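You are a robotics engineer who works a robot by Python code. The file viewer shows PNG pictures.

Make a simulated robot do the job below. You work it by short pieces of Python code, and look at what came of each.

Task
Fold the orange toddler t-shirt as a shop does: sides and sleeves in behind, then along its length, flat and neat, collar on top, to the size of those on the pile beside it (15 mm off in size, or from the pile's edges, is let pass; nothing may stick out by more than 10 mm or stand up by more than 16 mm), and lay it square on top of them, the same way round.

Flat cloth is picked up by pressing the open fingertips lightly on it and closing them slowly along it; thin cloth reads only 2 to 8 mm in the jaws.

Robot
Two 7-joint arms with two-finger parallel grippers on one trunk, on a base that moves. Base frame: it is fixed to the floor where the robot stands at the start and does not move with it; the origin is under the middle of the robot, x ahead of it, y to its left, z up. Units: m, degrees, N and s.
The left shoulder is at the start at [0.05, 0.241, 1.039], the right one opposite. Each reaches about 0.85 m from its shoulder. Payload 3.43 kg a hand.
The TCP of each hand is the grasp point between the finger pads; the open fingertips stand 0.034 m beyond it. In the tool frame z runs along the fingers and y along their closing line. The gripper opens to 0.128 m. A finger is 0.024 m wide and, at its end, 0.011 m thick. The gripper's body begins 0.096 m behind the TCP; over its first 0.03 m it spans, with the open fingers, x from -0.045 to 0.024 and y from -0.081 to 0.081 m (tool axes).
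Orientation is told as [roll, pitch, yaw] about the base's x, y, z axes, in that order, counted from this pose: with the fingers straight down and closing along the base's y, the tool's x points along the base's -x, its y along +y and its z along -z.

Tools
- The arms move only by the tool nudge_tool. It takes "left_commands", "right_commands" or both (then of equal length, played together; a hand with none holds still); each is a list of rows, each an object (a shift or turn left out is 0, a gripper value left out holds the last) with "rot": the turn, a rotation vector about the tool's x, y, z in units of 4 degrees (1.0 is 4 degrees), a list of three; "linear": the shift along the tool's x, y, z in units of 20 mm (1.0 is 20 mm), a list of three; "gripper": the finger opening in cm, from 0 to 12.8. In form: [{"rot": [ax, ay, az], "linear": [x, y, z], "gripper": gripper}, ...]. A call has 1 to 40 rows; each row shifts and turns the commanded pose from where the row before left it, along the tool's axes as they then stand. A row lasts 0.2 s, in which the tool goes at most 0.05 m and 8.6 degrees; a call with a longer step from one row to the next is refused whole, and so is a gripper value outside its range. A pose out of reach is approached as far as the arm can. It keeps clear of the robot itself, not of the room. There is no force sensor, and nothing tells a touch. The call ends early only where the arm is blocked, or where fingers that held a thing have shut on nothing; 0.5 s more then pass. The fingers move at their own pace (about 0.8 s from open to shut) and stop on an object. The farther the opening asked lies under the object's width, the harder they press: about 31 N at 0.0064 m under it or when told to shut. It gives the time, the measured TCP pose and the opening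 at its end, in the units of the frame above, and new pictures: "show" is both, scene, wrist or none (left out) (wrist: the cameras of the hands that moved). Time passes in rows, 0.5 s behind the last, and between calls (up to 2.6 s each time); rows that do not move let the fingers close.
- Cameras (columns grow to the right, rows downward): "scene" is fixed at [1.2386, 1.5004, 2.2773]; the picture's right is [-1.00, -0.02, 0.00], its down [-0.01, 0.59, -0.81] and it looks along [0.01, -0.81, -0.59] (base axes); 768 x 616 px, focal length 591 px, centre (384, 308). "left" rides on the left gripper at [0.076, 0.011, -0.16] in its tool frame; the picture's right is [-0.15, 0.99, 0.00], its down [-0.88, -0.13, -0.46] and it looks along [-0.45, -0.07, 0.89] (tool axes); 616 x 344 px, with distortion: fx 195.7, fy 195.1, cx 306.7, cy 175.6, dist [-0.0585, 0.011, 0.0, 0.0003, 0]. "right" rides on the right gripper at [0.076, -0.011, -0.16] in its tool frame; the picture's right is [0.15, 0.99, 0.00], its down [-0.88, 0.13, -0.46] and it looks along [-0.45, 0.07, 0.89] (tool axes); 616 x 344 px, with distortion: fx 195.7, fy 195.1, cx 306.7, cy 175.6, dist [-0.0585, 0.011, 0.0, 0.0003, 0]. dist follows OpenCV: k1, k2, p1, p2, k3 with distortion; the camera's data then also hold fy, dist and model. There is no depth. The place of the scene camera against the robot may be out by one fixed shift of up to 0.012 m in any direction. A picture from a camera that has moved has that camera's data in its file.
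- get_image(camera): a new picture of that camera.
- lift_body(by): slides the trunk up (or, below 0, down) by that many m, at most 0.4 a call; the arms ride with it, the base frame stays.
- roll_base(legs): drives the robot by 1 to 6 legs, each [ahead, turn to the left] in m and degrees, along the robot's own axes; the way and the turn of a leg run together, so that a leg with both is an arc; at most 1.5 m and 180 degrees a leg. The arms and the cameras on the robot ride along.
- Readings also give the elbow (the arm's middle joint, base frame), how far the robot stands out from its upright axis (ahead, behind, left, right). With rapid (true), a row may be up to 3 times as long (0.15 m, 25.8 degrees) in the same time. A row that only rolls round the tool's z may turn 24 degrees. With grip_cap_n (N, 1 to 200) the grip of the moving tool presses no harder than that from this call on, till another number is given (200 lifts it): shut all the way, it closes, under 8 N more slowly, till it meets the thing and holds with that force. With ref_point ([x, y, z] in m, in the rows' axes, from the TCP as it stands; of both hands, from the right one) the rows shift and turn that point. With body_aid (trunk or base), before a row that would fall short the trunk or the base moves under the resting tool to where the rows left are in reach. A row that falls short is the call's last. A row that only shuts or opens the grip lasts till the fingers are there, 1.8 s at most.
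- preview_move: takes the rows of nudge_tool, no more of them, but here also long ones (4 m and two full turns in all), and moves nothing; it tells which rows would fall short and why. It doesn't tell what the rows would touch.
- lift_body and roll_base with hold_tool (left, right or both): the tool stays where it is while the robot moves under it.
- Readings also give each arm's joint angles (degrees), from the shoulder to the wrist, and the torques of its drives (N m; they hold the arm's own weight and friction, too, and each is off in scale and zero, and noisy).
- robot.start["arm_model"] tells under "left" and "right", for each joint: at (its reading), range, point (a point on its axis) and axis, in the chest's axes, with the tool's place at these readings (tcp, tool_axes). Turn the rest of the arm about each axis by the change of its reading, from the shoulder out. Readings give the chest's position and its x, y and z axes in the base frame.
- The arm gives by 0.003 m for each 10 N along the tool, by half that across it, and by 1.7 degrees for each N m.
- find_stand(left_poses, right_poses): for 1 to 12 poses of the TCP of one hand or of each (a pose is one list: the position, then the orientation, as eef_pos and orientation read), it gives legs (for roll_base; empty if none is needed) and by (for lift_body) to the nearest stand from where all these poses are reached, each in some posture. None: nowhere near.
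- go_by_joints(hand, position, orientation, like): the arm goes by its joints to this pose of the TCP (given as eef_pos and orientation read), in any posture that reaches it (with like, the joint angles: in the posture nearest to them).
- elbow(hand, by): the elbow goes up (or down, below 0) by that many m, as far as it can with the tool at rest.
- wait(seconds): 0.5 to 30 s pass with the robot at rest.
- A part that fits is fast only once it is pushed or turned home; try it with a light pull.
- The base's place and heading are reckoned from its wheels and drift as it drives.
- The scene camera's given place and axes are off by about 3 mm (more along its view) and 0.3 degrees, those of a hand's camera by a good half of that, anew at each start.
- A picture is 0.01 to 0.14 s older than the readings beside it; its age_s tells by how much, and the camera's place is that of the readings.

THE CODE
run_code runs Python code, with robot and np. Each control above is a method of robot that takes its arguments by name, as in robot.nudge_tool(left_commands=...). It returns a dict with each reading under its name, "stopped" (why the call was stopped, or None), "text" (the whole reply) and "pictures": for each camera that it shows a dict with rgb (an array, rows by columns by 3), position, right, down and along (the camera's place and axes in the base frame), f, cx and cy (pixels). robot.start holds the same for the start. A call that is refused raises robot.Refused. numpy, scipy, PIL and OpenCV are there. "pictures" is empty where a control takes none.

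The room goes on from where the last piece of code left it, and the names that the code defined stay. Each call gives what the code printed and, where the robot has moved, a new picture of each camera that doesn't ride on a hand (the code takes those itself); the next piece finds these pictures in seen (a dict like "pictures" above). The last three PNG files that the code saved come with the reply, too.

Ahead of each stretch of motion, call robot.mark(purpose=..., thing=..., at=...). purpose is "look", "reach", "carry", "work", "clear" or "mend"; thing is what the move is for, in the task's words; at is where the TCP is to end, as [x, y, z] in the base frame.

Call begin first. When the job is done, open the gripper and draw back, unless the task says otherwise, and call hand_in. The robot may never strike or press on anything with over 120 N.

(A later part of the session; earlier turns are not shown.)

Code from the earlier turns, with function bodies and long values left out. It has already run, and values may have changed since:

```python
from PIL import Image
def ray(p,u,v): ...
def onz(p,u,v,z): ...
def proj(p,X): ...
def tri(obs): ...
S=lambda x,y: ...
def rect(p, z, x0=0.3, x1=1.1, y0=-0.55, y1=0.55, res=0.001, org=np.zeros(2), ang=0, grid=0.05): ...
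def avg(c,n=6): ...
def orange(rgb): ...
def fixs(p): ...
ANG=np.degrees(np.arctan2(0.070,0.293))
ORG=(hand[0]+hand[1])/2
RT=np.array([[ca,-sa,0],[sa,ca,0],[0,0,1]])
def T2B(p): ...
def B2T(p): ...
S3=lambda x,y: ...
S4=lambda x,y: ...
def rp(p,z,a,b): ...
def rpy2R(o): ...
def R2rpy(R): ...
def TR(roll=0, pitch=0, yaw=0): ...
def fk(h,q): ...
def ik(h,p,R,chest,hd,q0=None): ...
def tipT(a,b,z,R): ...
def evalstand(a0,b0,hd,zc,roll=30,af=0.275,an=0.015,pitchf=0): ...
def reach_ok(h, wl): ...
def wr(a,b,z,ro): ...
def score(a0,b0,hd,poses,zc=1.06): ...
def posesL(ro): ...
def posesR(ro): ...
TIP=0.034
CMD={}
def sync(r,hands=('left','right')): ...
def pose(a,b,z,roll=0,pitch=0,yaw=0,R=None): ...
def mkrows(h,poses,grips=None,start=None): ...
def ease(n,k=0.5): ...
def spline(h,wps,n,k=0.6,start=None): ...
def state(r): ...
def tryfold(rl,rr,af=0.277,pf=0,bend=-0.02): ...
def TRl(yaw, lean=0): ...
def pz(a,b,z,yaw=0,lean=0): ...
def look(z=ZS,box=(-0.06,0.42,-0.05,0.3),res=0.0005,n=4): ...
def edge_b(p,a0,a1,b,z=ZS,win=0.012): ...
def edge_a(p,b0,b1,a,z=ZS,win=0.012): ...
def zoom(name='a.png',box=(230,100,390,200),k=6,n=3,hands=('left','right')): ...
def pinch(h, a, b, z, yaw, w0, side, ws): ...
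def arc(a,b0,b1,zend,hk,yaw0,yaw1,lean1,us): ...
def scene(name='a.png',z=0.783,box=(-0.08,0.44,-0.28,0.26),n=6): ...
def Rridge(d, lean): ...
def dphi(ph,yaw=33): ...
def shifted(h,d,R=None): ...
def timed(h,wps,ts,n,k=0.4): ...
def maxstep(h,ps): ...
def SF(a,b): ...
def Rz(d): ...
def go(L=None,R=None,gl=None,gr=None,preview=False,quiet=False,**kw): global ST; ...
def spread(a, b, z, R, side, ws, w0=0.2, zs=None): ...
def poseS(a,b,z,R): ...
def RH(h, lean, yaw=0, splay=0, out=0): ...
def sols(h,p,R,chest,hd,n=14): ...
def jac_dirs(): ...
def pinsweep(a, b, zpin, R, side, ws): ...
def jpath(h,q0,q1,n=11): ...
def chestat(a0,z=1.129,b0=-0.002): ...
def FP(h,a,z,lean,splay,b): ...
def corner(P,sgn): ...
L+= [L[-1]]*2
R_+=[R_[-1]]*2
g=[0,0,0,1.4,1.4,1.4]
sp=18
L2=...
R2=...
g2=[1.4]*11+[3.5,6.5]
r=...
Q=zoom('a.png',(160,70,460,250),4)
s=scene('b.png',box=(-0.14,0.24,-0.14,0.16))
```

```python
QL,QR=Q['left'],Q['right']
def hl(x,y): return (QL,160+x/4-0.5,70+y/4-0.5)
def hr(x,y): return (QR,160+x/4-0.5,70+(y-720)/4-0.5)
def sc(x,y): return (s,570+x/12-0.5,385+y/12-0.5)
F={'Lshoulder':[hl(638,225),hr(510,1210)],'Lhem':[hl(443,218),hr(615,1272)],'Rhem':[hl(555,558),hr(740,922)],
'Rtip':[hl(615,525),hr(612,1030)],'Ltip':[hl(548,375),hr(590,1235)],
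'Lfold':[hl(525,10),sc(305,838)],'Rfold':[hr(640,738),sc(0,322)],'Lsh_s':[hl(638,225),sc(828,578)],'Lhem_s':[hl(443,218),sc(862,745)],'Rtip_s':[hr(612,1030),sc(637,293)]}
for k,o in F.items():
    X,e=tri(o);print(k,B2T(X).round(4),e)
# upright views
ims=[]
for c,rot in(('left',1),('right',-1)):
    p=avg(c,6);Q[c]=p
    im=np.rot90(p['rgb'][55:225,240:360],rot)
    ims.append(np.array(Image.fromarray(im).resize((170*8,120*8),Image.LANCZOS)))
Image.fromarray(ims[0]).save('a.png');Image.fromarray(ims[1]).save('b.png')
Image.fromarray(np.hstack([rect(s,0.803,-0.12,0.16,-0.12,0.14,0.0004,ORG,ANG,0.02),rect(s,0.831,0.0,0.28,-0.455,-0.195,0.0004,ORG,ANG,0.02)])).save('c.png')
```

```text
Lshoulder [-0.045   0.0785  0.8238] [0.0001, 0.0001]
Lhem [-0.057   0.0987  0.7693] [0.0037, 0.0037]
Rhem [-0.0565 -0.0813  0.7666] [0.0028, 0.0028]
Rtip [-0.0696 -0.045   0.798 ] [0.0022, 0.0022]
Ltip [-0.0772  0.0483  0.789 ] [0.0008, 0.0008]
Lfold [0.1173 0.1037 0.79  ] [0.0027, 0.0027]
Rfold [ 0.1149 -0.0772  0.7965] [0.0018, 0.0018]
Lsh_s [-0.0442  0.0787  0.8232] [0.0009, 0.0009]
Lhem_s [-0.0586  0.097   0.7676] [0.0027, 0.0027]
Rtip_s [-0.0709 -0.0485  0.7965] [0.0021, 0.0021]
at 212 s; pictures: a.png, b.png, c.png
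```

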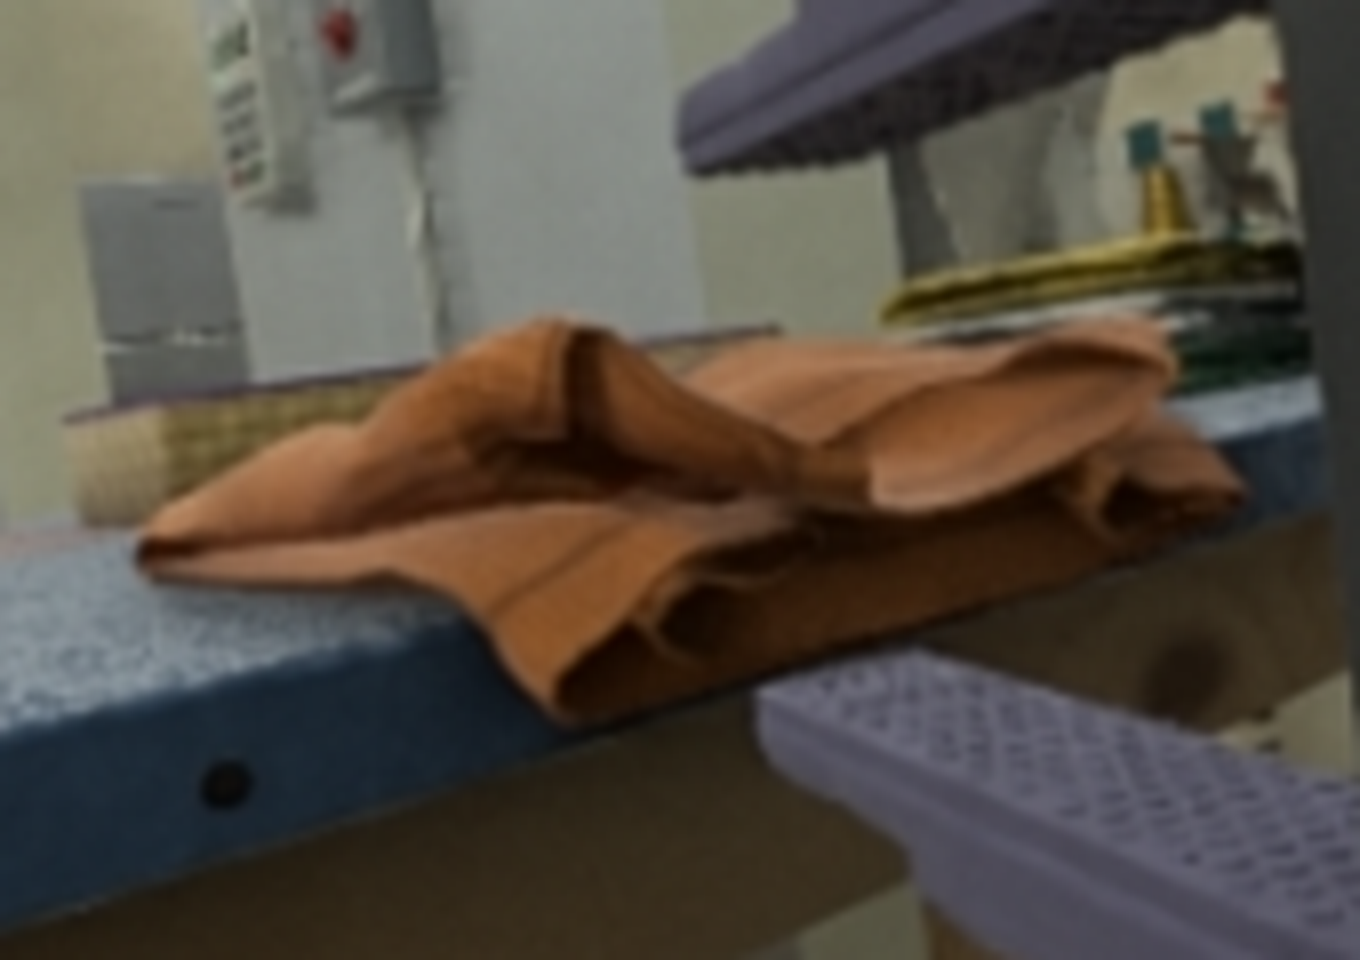

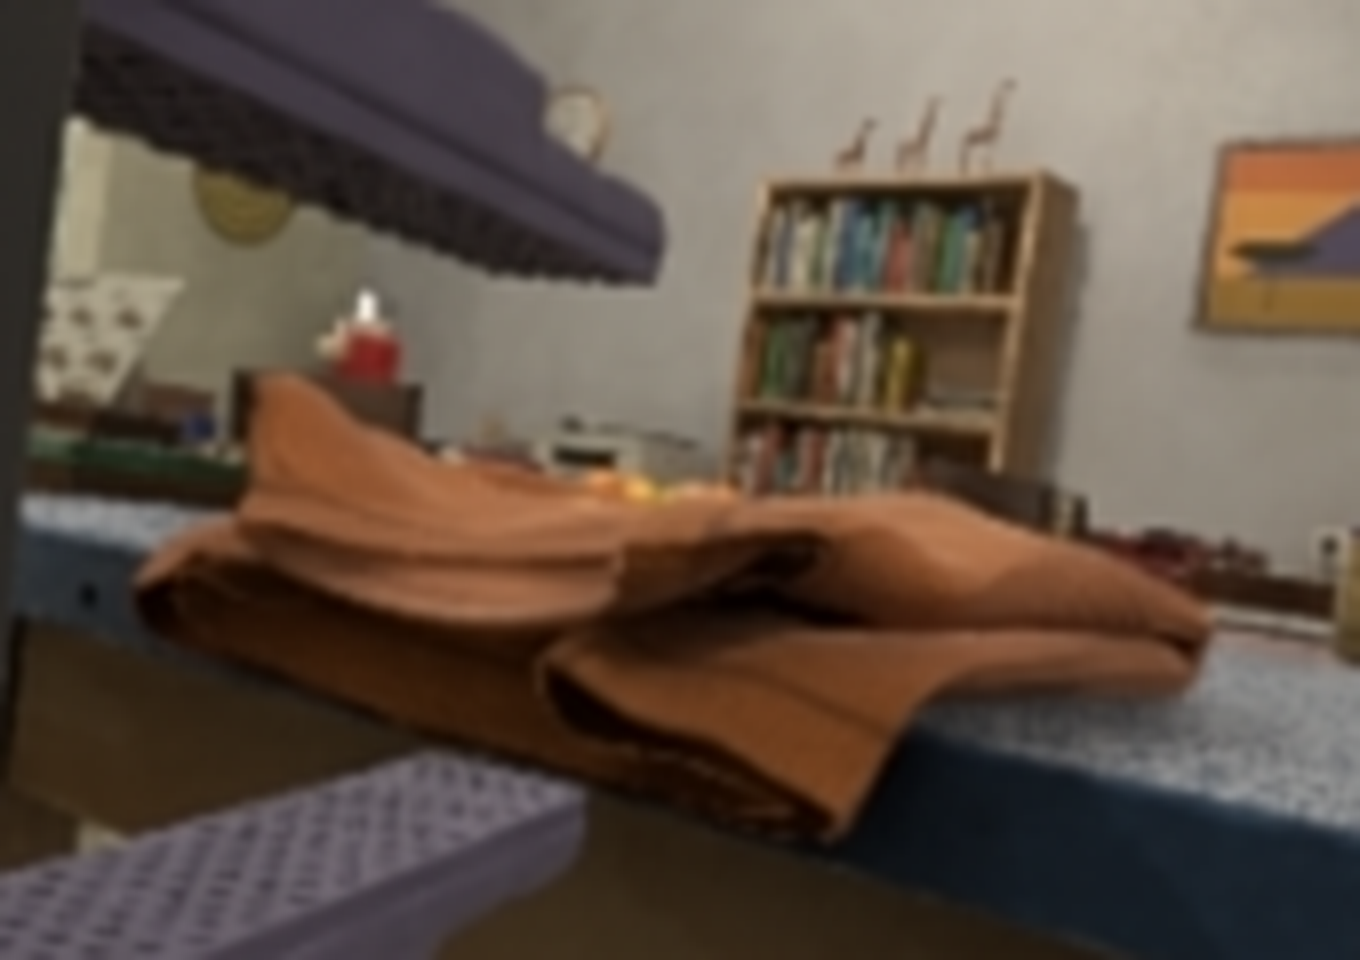

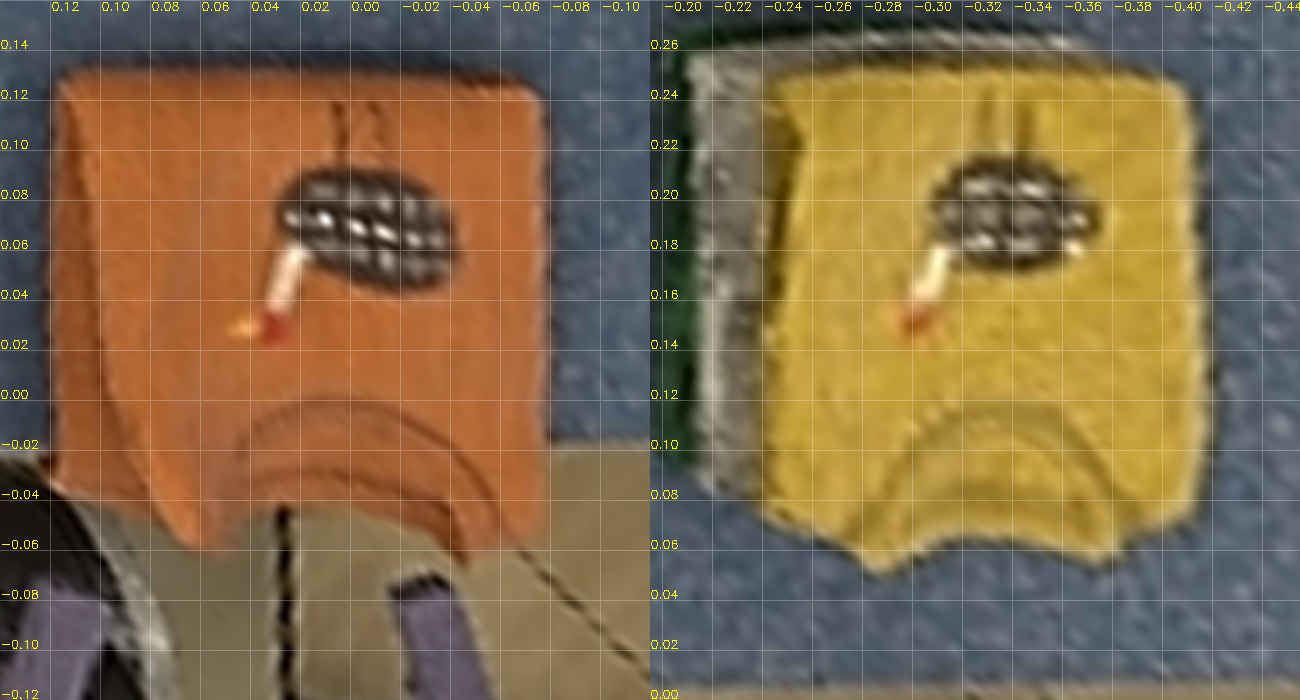

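```python
QL,QR=Q['left'],Q['right']
def ul(x,y): return (QL,240+119-(y/8-0.5),55+x/8-0.5)
def ur(x,y): return (QR,240+y/8-0.5,55+169-(x/8-0.5))
X,e=tri([ul(225,785),ur(90,597)]);print('dot',B2T(X),e)
for k,o in {'Lhem':[ul(560,718),ur(135,595)],'Rhem':[ul(1243,495),ur(838,838)],'Rflap':[ul(1085,470),ur(540,665)],'Rtip':[ul(1175,385),ur(612,590)],'Ltip':[ul(872,495),ur(243,535)],'Lsh':[ul(570,320),ur(262,375)]}.items():
    X,e=tri(o);print(k,B2T(X),e)
# table's top and bottom edge on assumed planes a=const
def ona(o,a):
    p,d=ray(*o);p=B2T(p);d=RT.T@d;return (p+d*(a-p[0])/d[0]).round(4)
for a in(-0.040,-0.045):
    print(a,'L top',ona(ul(20,735),a),ona(ul(400,635),a),ona(ul(1290,420),a),'L bot',ona(ul(20,925),a),'R top',ona(ur(1340,828),a),ona(ur(950,738),a),ona(ur(40,535),a),'R bot',ona(ur(1080,950),a))
for a in(-0.052,-0.057):
    print(a,'hem edge',[ona(ul(*q),a) for q in((640,712),(750,680),(900,635))],[ona(ur(*q),a) for q in((760,825),(600,785),(450,742))])
print(B2T(QL['position']),B2T(QR['position']))
# scene: table edge and the lower fingertips, to tie both frames together
for nm,q in {'edge':(410,228),'edge2':(900,870)}.items(): print(nm,B2T(onz(*sc(*q),0.779)))
for h,q in(('left',((985,722),(978,650))),('right',((735,355),(678,315)))):
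    p,R=CMD[h];y=R[:,1]*(-1 if R[2,1]>0 else 1)
    print(h,'lower tip pred',[(proj(s,p+R[:,2]*TIP+y*0.038+R[:,0]*k)[0]+0.5-[570,385])*12 for k in(-0.012,0.012)],q)
```

```text
dot [-0.0391  0.1412  0.7653] [0.0001, 0.0001]
Lhem [-0.0573  0.0984  0.7684] [0.0035, 0.0035]
Rhem [-0.0576 -0.082   0.7662] [0.0018, 0.0018]
Rflap [-0.0608 -0.0245  0.781 ] [0.0019, 0.0019]
Rtip [-0.0708 -0.0445  0.7959] [0.0011, 0.0011]
Ltip [-0.0729  0.0438  0.7904] [0.0013, 0.0013]
Lsh [-0.0448  0.0782  0.8247] [0.0002, 0.0002]
-0.04 L top [-0.04    0.1656  0.7792] [-0.04    0.1128  0.7803] [-0.04   -0.1311  0.7799] L bot [-0.04    0.1696  0.7553] R top [-0.04   -0.1424  0.7802] [-0.04   -0.0884  0.7802] [-0.04    0.1666  0.7778] R bot [-0.04   -0.1126  0.7548]
-0.045 L top [-0.045   0.1666  0.78  ] [-0.045  0.115  0.781] [-0.045  -0.1236  0.7807] L bot [-0.045   0.1705  0.7566] R top [-0.045  -0.1435  0.7809] [-0.045  -0.0907  0.7808] [-0.045   0.1588  0.7785] R bot [-0.045  -0.1143  0.756 ]
-0.052 hem edge [array([-0.052 ,  0.081 ,  0.7608]), array([-0.052 ,  0.0588,  0.7604]), array([-0.052 ,  0.0237,  0.76  ])] [array([-0.052 , -0.0655,  0.7616]), array([-0.052 , -0.034 ,  0.7603]), array([-0.052 ,  0.0013,  0.7598])]
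-0.057 hem edge [array([-0.057,  0.084,  0.762]), array([-0.057 ,  0.0624,  0.7616]), array([-0.057 ,  0.0281,  0.7612])] [array([-0.057 , -0.0684,  0.7627]), array([-0.057 , -0.0376,  0.7615]), array([-0.057 , -0.0032,  0.761 ])]
[-0.2684  0.2136  0.812 ] [-0.268  -0.1906  0.8096]
edge [-0.032  -0.1036  0.779 ]
edge2 [-0.038   0.1431  0.779 ]
left lower tip pred [array([976.8159, 654.8416]), array([1000.0431,  721.1286])] ((985, 722), (978, 650))
right lower tip pred [array([745.6656, 353.0243]), array([680.4292, 301.571 ])] ((735, 355), (678, 315))
at 212 s; pictures: none, as the robot has not moved
```

```python
def LP(h,a,b,z,w,lean,splay,yaw=0):
    R=RH(h,lean,yaw,splay,0);up=R[:,1]*(1 if R[2,1]>0 else -1)
    tip=T2B([a,b,z])+up*w/200
    return (tip-R[:,2]*TIP,R)
L=spline('left',[LP('left',-0.090,0.074,0.756,8,96,16),LP('left',-0.070,0.068,0.751,8,100,13),LP('left',-0.049,0.064,0.752,8,102,12)],10,0.8)
R_=spline('right',[LP('right',-0.090,-0.055,0.756,8,96,16),LP('right',-0.070,-0.052,0.751,8,100,13),LP('right',-0.049,-0.050,0.752,8,102,12)],10,0.8)
r=go(L=L,R=R_,gl=[8]*10,gr=[8]*10,preview=True)
def upright(box=(55,225,240,370),k=7,n=4,names=('a.png','b.png')):
    Q={}
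    for (c,rot),nm in zip((('left',1),('right',-1)),names):
        p=avg(c,n);Q[c]=p
        im=np.rot90(p['rgb'][box[0]:box[1],box[2]:box[3]],rot)
        Image.fromarray(np.ascontiguousarray(im)).resize((im.shape[1]*k,im.shape[0]*k),Image.LANCZOS).save(nm)
    return Q
if 'every row' in r['text']:
    robot.mark(purpose='reach',thing='folded orange t-shirt, collar end',at=L[-1][0].round(4).tolist())
    r=go(L=L,R=R_,gl=[8]*10,gr=[8]*10)
    Q=upright((55,225,230,390))
```

```text
every row is in reach
left tip [-0.0563  0.0655  0.791 ] err [ 0.9 -0.2 -0.1] rerr [-0.   0.1 -0. ] w 0.0798 q [40.4, 26.9, -117.5, 96.0, -71.3, -95.4, 31.6] tq [6.72, 0.12, 3.07, 2.29, -0.91, -0.59, -0.06]
right tip [-0.0565 -0.0515  0.79  ] err [ 0.6  0.1 -1.2] rerr [-0.1 -0.2  0.1] w 0.0801 q [37.4, 25.0, -113.2, 94.0, -73.6, -91.6, 30.0] tq [9.12, -0.02, 3.48, 3.87, -0.67, -0.35, -0.16]
t 214.2 stopped None chest [-0.5094  0.0004  1.1318]
NOTE ["left joints allow a turn about the tool's z of: [210.0, -140.0]", "right joints allow a turn about the tool's z of: [140.0, -210.0]"]
at 214 s; pictures: scene, a.png, b.png
```

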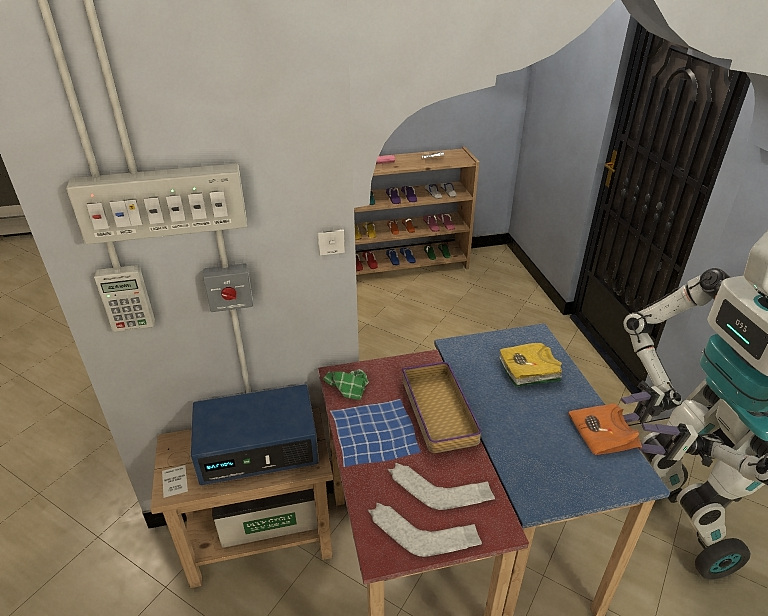

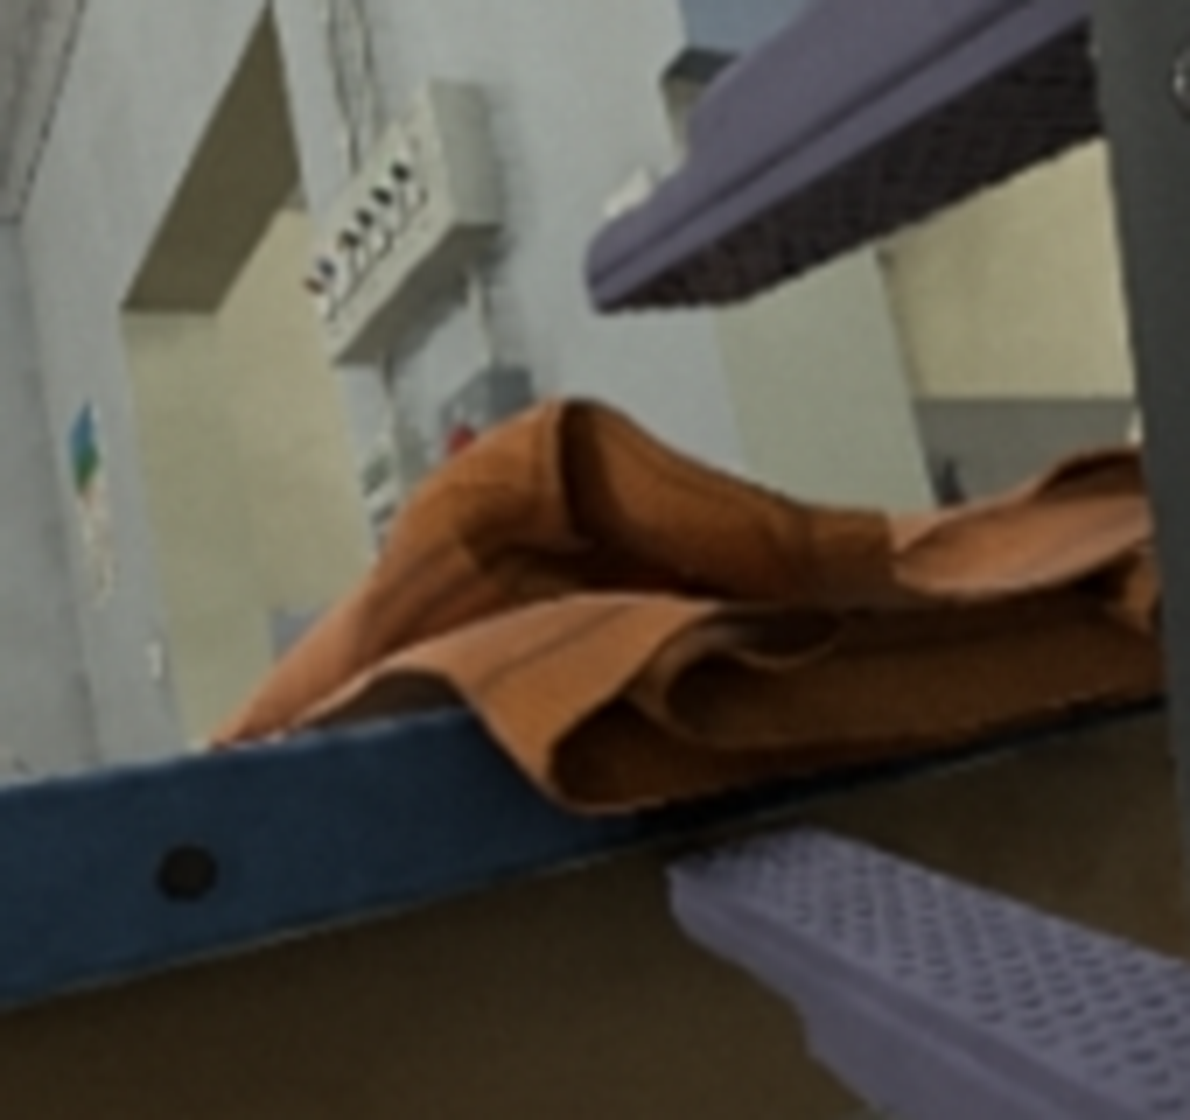

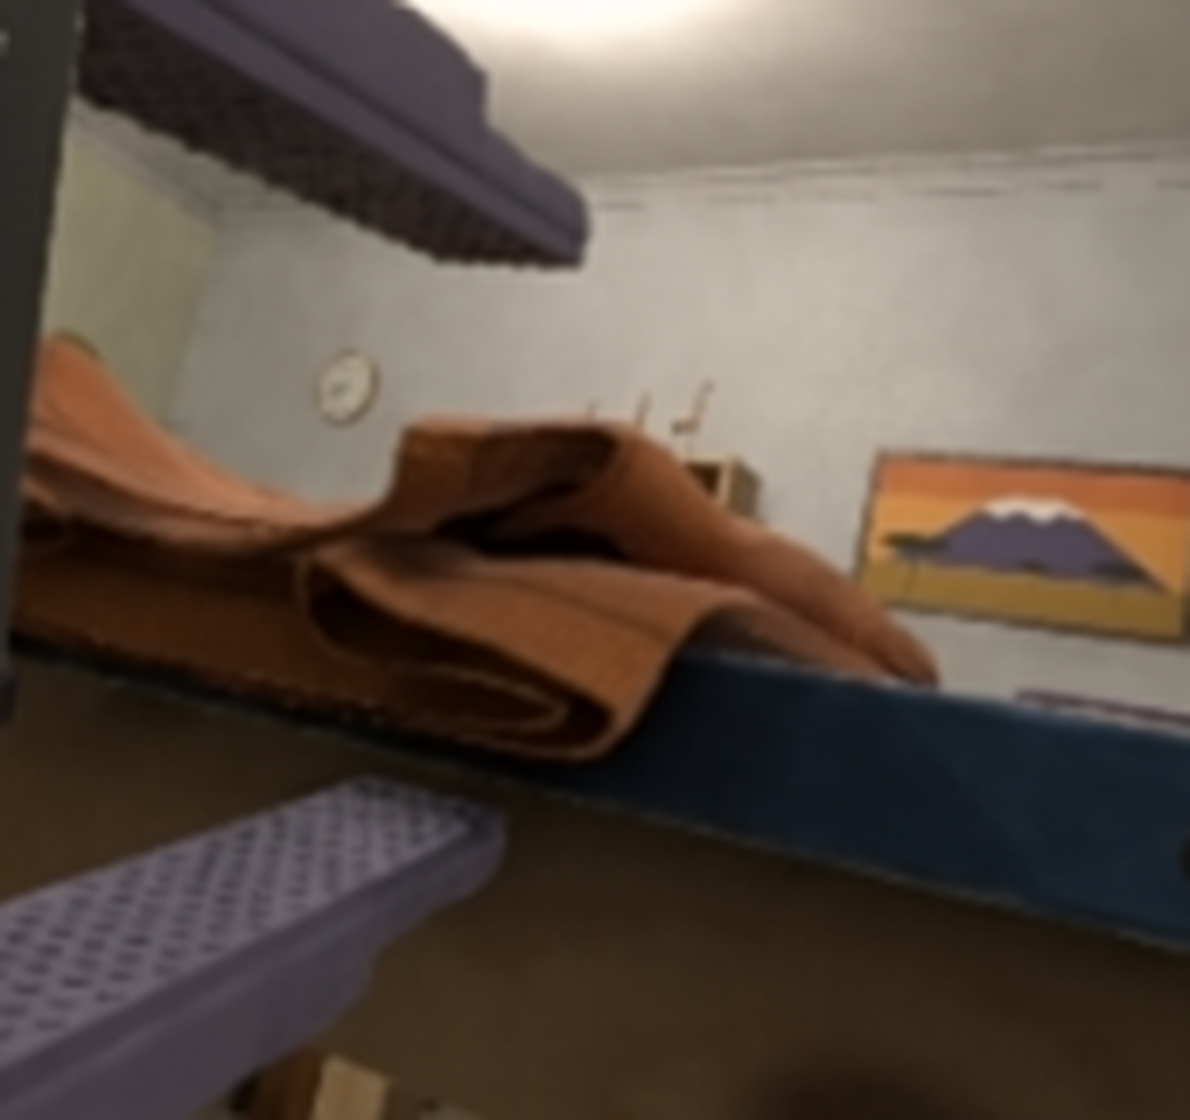

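```python
QL2,QR2=Q['left'],Q['right']
def ul2(x,y): return (QL2,230+159-(y/7-0.5),55+x/7-0.5)
def ur2(x,y): return (QR2,230+y/7-0.5,55+169-(x/7-0.5))
for a in(-0.044,-0.048,-0.052,-0.057):
    print(a,'now',[ona(ul2(*q),a)[1:] for q in((610,812),(700,795),(800,772))],[ona(ur2(*q),a)[1:] for q in((560,757),(450,733),(350,706))])
    print(a,'was',[ona(ul(*q),a)[1:] for q in((640,712),(750,680),(900,635))],[ona(ur(*q),a)[1:] for q in((760,825),(600,785),(450,742))])
X,e=tri([ul(225,785),ur(90,597),ul2(187,872)]);print('dot',B2T(X),e)
X,e=tri([ul(225,785),ul2(187,872)]);print('dot L only',B2T(X),e)
for a in(-0.036,-0.040,-0.044):
    print(a,'bottom edge now',ona(ul2(300,935),a),ona(ur2(900,868),a),'was',ona(ul(20,925),a),ona(ur(1080,950),a))
for k,o in {'Lhem':[ul(560,718),ul2(555,790)],'Rhem':[ur(838,838),ur2(610,745)],'Lsh':[ul(570,320),ul2(560,400),ur2(55,335)],'Rsh':[ur(822,540),ur2(615,432)],'Lflap':[ul(570,435),ul2(575,545)]}.items():
    X,e=tri(o);print(k,B2T(X),e)
```

```text
-0.044 now [array([0.0836, 0.7611]), array([0.0678, 0.7605]), array([0.0483, 0.7604])] [array([-0.0667,  0.7604]), array([-0.0468,  0.7602]), array([-0.0262,  0.7609])]
-0.044 was [array([0.0761, 0.7589]), array([0.0531, 0.7585]), array([0.0167, 0.7581])] [array([-0.0609,  0.7599]), array([-0.0282,  0.7585]), array([0.0084, 0.758 ])]
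-0.048 now [array([0.0856, 0.7611]), array([0.0702, 0.7605]), array([0.0512, 0.7604])] [array([-0.0689,  0.7604]), array([-0.0494,  0.7602]), array([-0.0293,  0.7608])]
-0.048 was [array([0.0785, 0.7599]), array([0.0559, 0.7594]), array([0.0202, 0.759 ])] [array([-0.0632,  0.7607]), array([-0.0311,  0.7594]), array([0.0048, 0.7589])]
-0.052 now [array([0.0877, 0.7611]), array([0.0726, 0.7606]), array([0.054 , 0.7605])] [array([-0.0711,  0.7603]), array([-0.052 ,  0.7602]), array([-0.0323,  0.7608])]
-0.052 was [array([0.081 , 0.7608]), array([0.0588, 0.7604]), array([0.0237, 0.76  ])] [array([-0.0655,  0.7616]), array([-0.034 ,  0.7603]), array([0.0013, 0.7598])]
-0.057 now [array([0.0903, 0.7612]), array([0.0756, 0.7606]), array([0.0575, 0.7605])] [array([-0.0738,  0.7603]), array([-0.0552,  0.7602]), array([-0.0361,  0.7608])]
-0.057 was [array([0.084, 0.762]), array([0.0624, 0.7616]), array([0.0281, 0.7612])] [array([-0.0684,  0.7627]), array([-0.0376,  0.7615]), array([-0.0032,  0.761 ])]
dot [-0.0392  0.1412  0.7654] [0.0001, 0.0002, 0.0003]
dot L only [-0.0397  0.1413  0.7656] [0.0002, 0.0002]
-0.036 bottom edge now [-0.036   0.128   0.7544] [-0.036  -0.1153  0.756 ] was [-0.036   0.1688  0.7543] [-0.036  -0.1112  0.7539]
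-0.04 bottom edge now [-0.04    0.1291  0.7546] [-0.04   -0.1164  0.7561] was [-0.04    0.1696  0.7553] [-0.04   -0.1126  0.7548]
-0.044 bottom edge now [-0.044   0.1301  0.7548] [-0.044  -0.1174  0.7562] was [-0.044   0.1704  0.7563] [-0.044  -0.114   0.7558]
Lhem [-0.0605  0.0995  0.7656] [0.0002, 0.0002]
Rhem [-0.0534 -0.0794  0.7634] [0.0003, 0.0003]
Lsh [-0.0434  0.0773  0.8252] [0.0006, 0.0001, 0.0006]
Rsh [-0.0572 -0.0717  0.8071] [0.0001, 0.0001]
Lflap [-0.0258  0.0704  0.8056] [0.0001, 0.0001]
at 214 s; pictures: none, as the robot has not moved
```

```python
wp=[(-0.0455,0.756,102,10),(-0.0465,0.762,102,9),(-0.050,0.769,101,9),(-0.053,0.778,99,9),(-0.051,0.789,95,9),(-0.045,0.797,92,9),(-0.032,0.799,90,9),(-0.019,0.799,90,9)]
L=spline('left',[LP('left',a,0.064,z,8,le,sp) for a,z,le,sp in wp],16,0.5)
R_=spline('right',[LP('right',a,-0.050,z+0.0005,8,le,sp) for a,z,le,sp in wp],16,0.5)
r=go(L=L,R=R_,gl=[8]*16,gr=[8]*16,preview=True)
if 'every row' in r['text']:
    robot.mark(purpose='reach',thing='folded orange t-shirt, collar end',at=L[-1][0].round(4).tolist())
    r=go(L=L,R=R_,gl=[8]*16,gr=[8]*16)
    Q=upright((55,225,230,390))
    s=scene('c.png',z=0.80,box=(-0.12,0.20,-0.14,0.16))
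```

```text
every row is in reach
left tip [-0.0184  0.0641  0.8389] err [ 0.6  0.1 -0.2] rerr [-0.2 -0.1  0.1] w 0.0798 q [47.8, 31.9, -109.5, 114.2, -52.9, -89.4, 17.6] tq [7.51, 0.11, 4.1, 2.21, -1.11, -0.33, 0.01]
right tip [-0.0182 -0.0498  0.8389] err [ 0.8  0.3 -0.6] rerr [-0.2 -0.1 -0. ] w 0.0801 q [44.3, 29.4, -104.9, 112.3, -53.9, -86.2, 14.0] tq [10.17, 0.03, 4.44, 4.34, -0.82, -0.14, -0.21]
t 217.9 stopped None chest [-0.5095  0.0004  1.1313]
NOTE ["left joints allow a turn about the tool's z of: [220.0, -170.0]", "right joints allow a turn about the tool's z of: [170.0, -220.0]"]
at 219 s; pictures: scene, a.png, b.png, c.png
```

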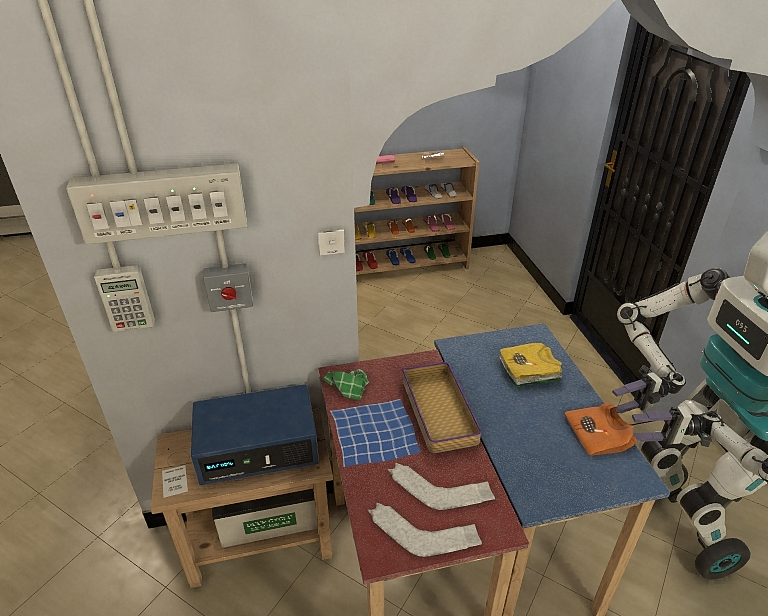

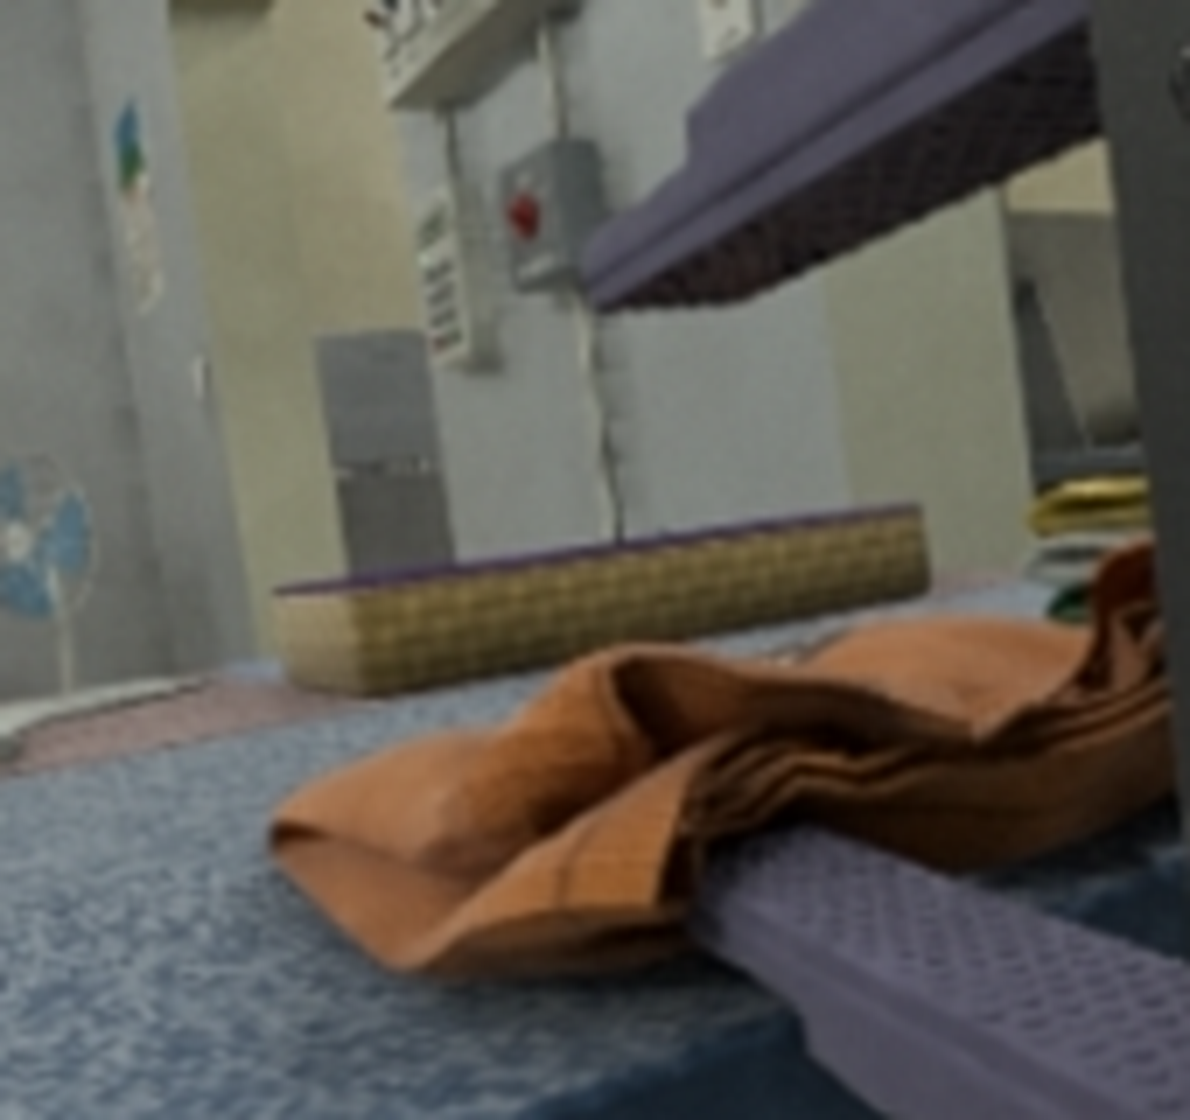

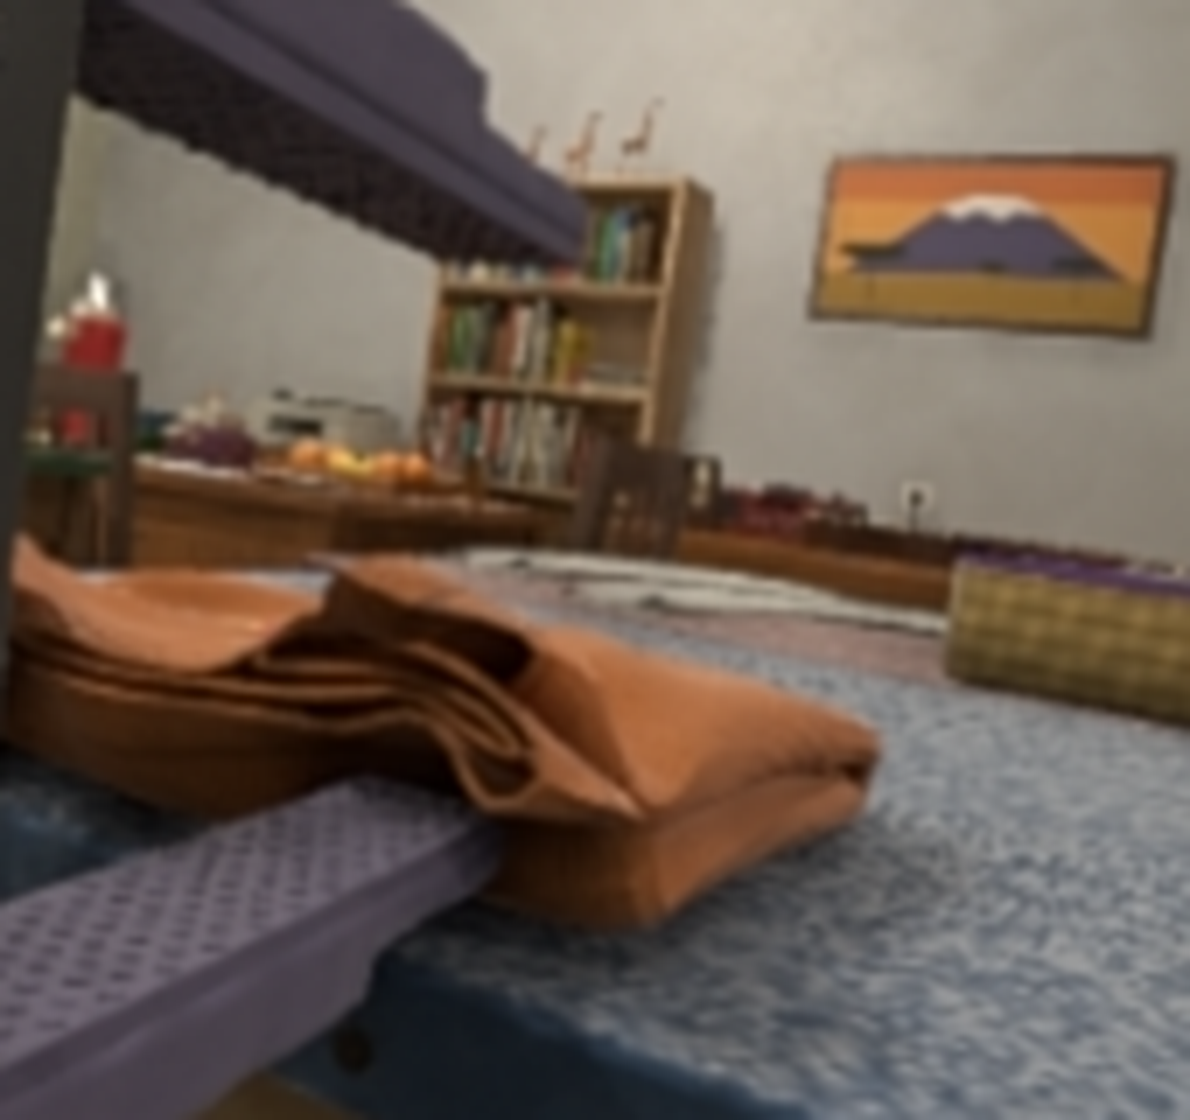

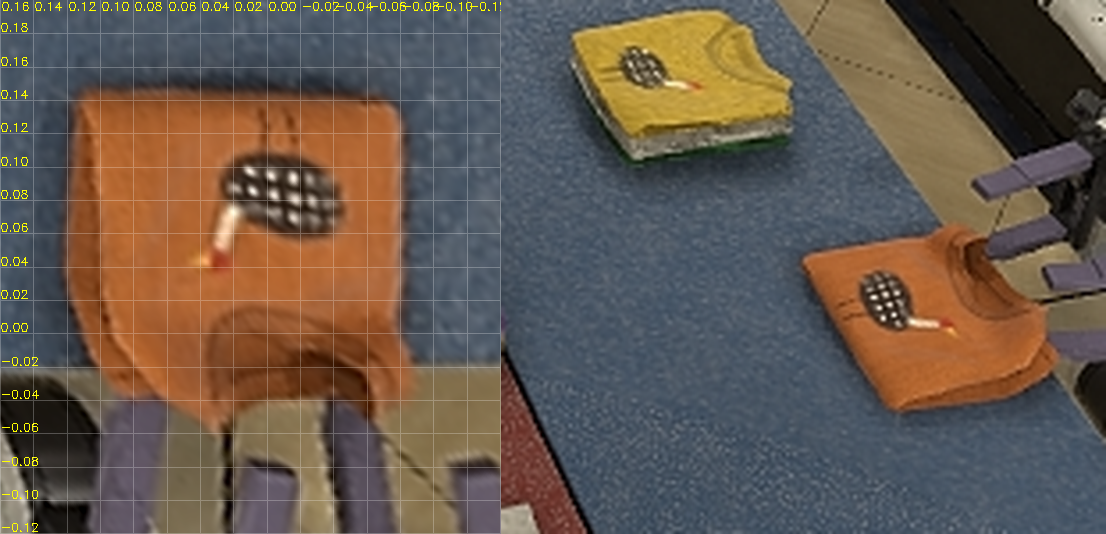

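```python
s=fixs(avg('scene',12))
Image.fromarray(s['rgb']).crop((560,385,660,470)).resize((1200,1020),Image.LANCZOS).save('c.png')
QL2,QR2=Q['left'],Q['right']
def onb(o,b):
    p,d=ray(*o);p=B2T(p);d=RT.T@d;return (p+d*(b-p[1])/d[1]).round(4)
print('L hem over finger',[onb(ul2(770,797),b) for b in(0.06,0.07,0.076)])
print('L corner',[onb(ul2(612,660),b) for b in(0.075,0.08,0.085)])
print('L tip',tri([ul2(985,737),ur2(0,600)])[0] if 0 else [onb(ul2(985,737),b) for b in(0.04,0.045,0.05)])
print('R hem over finger',[onb(ur2(400,712),b) for b in(-0.045,-0.05,-0.055)])
print('R corner',[onb(ur2(530,655),b) for b in(-0.065,-0.07,-0.075)])
print('R tip',[onb(ur2(330,575),b) for b in(-0.04,-0.045,-0.05)])
```

```text
L hem over finger [array([-0.0201,  0.06  ,  0.8052]), array([-0.0366,  0.07  ,  0.8094]), array([-0.0465,  0.076 ,  0.8118])]
L corner [array([-0.0032,  0.075 ,  0.8289]), array([-0.0136,  0.08  ,  0.83  ]), array([-0.0241,  0.085 ,  0.8311])]
L tip [array([-0.0489,  0.04  ,  0.8124]), array([-0.0547,  0.045 ,  0.8138]), array([-0.0606,  0.05  ,  0.8153])]
R hem over finger [array([-0.0252, -0.045 ,  0.8111]), array([-0.033 , -0.05  ,  0.8129]), array([-0.0409, -0.055 ,  0.8146])]
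R corner [array([-0.0246, -0.065 ,  0.8238]), array([-0.0343, -0.07  ,  0.8252]), array([-0.0439, -0.075 ,  0.8266])]
R tip [array([-0.0407, -0.04  ,  0.8311]), array([-0.0475, -0.045 ,  0.8319]), array([-0.0544, -0.05  ,  0.8327])]
at 219 s; pictures: c.png
```

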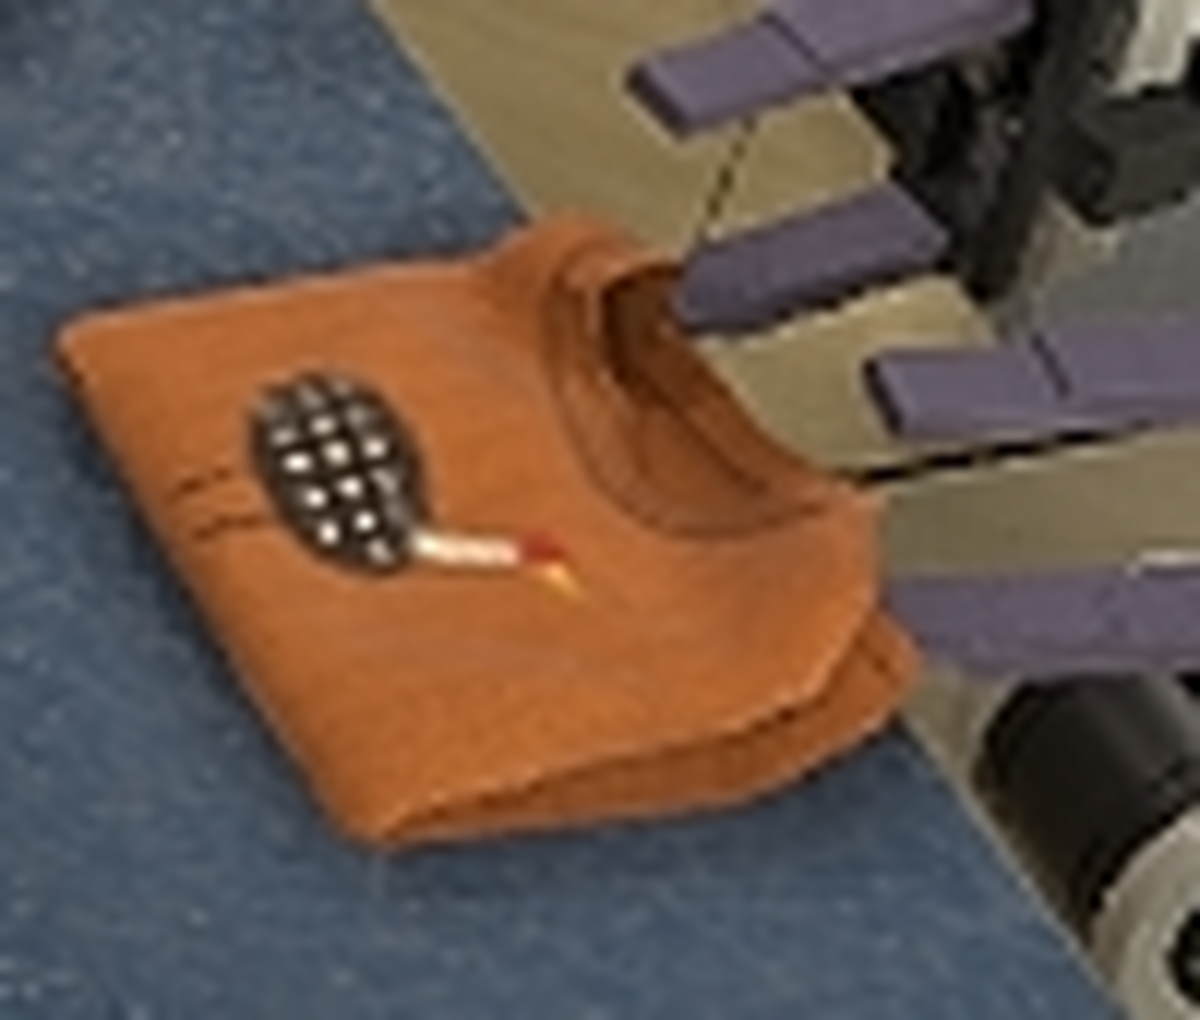

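```python
ws=[7.2,6.4,5.6,4.8,4.0,3.3,2.7,2.1,1.6,1.2,1.1,1.1]
les=[88,85,81,77,74,72,72,72,72,72,72,72]
zs=[0.799,0.799,0.7985,0.798,0.7975,0.797,0.797,0.797,0.797,0.797,0.797,0.797]
bl=[0.064,0.064,0.064,0.064,0.0645,0.066,0.068,0.070,0.0705,0.0705,0.0705,0.0705]
L=[CMD['left']]+[LP('left',-0.019,b,z,w,le,9) for w,le,z,b in zip(ws,les,zs,bl)]
R_=[CMD['right']]+[LP('right',-0.019,-0.050,z+0.0005,w,le,9) for w,le,z in zip(ws,les,zs)]
g=ws[:9]+[0,0,0,0]
print(maxstep('left',L),len(L),len(g))
r=go(L=L,R=R_,gl=g,gr=g,preview=True)
if 'every row' in r['text']:
    robot.mark(purpose='reach',thing='folded orange t-shirt, collar end',at=L[-1][0].round(4).tolist())
    r=go(L=L,R=R_,gl=g,gr=g,grip_cap_n=15)
    Q=upright((55,225,230,390))
    s=scene('c.png',z=0.80,box=(-0.12,0.20,-0.14,0.16))
```

```text
(np.float64(0.004), np.float64(4.0)) 13 13
every row is in reach
left tip [-0.0164  0.0702  0.8018] err [ 0.9 -0.1 -0.5] rerr [ 0.  -0.2  0.1] w 0.0068 q [50.9, 35.0, -104.7, 120.9, -30.9, -83.8, 10.4] tq [7.45, 0.26, 4.37, 1.94, -1.12, -0.17, 0.01]
right tip [-0.0174 -0.0493  0.8021] err [-0.1  0.5 -0.6] rerr [-0.1 -0.1 -0.1] w 0.007 q [47.0, 30.6, -100.0, 118.4, -31.1, -83.2, 5.8] tq [9.83, 0.2, 4.72, 3.82, -0.86, 0.09, -0.15]
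t 222.1 stopped None chest [-0.5094  0.0004  1.1312]
NOTE ["left joints allow a turn about the tool's z of: [220.0, -210.0]", "right joints allow a turn about the tool's z of: [210.0, -220.0]"]
at 222 s; pictures: scene, a.png, b.png, c.png
```

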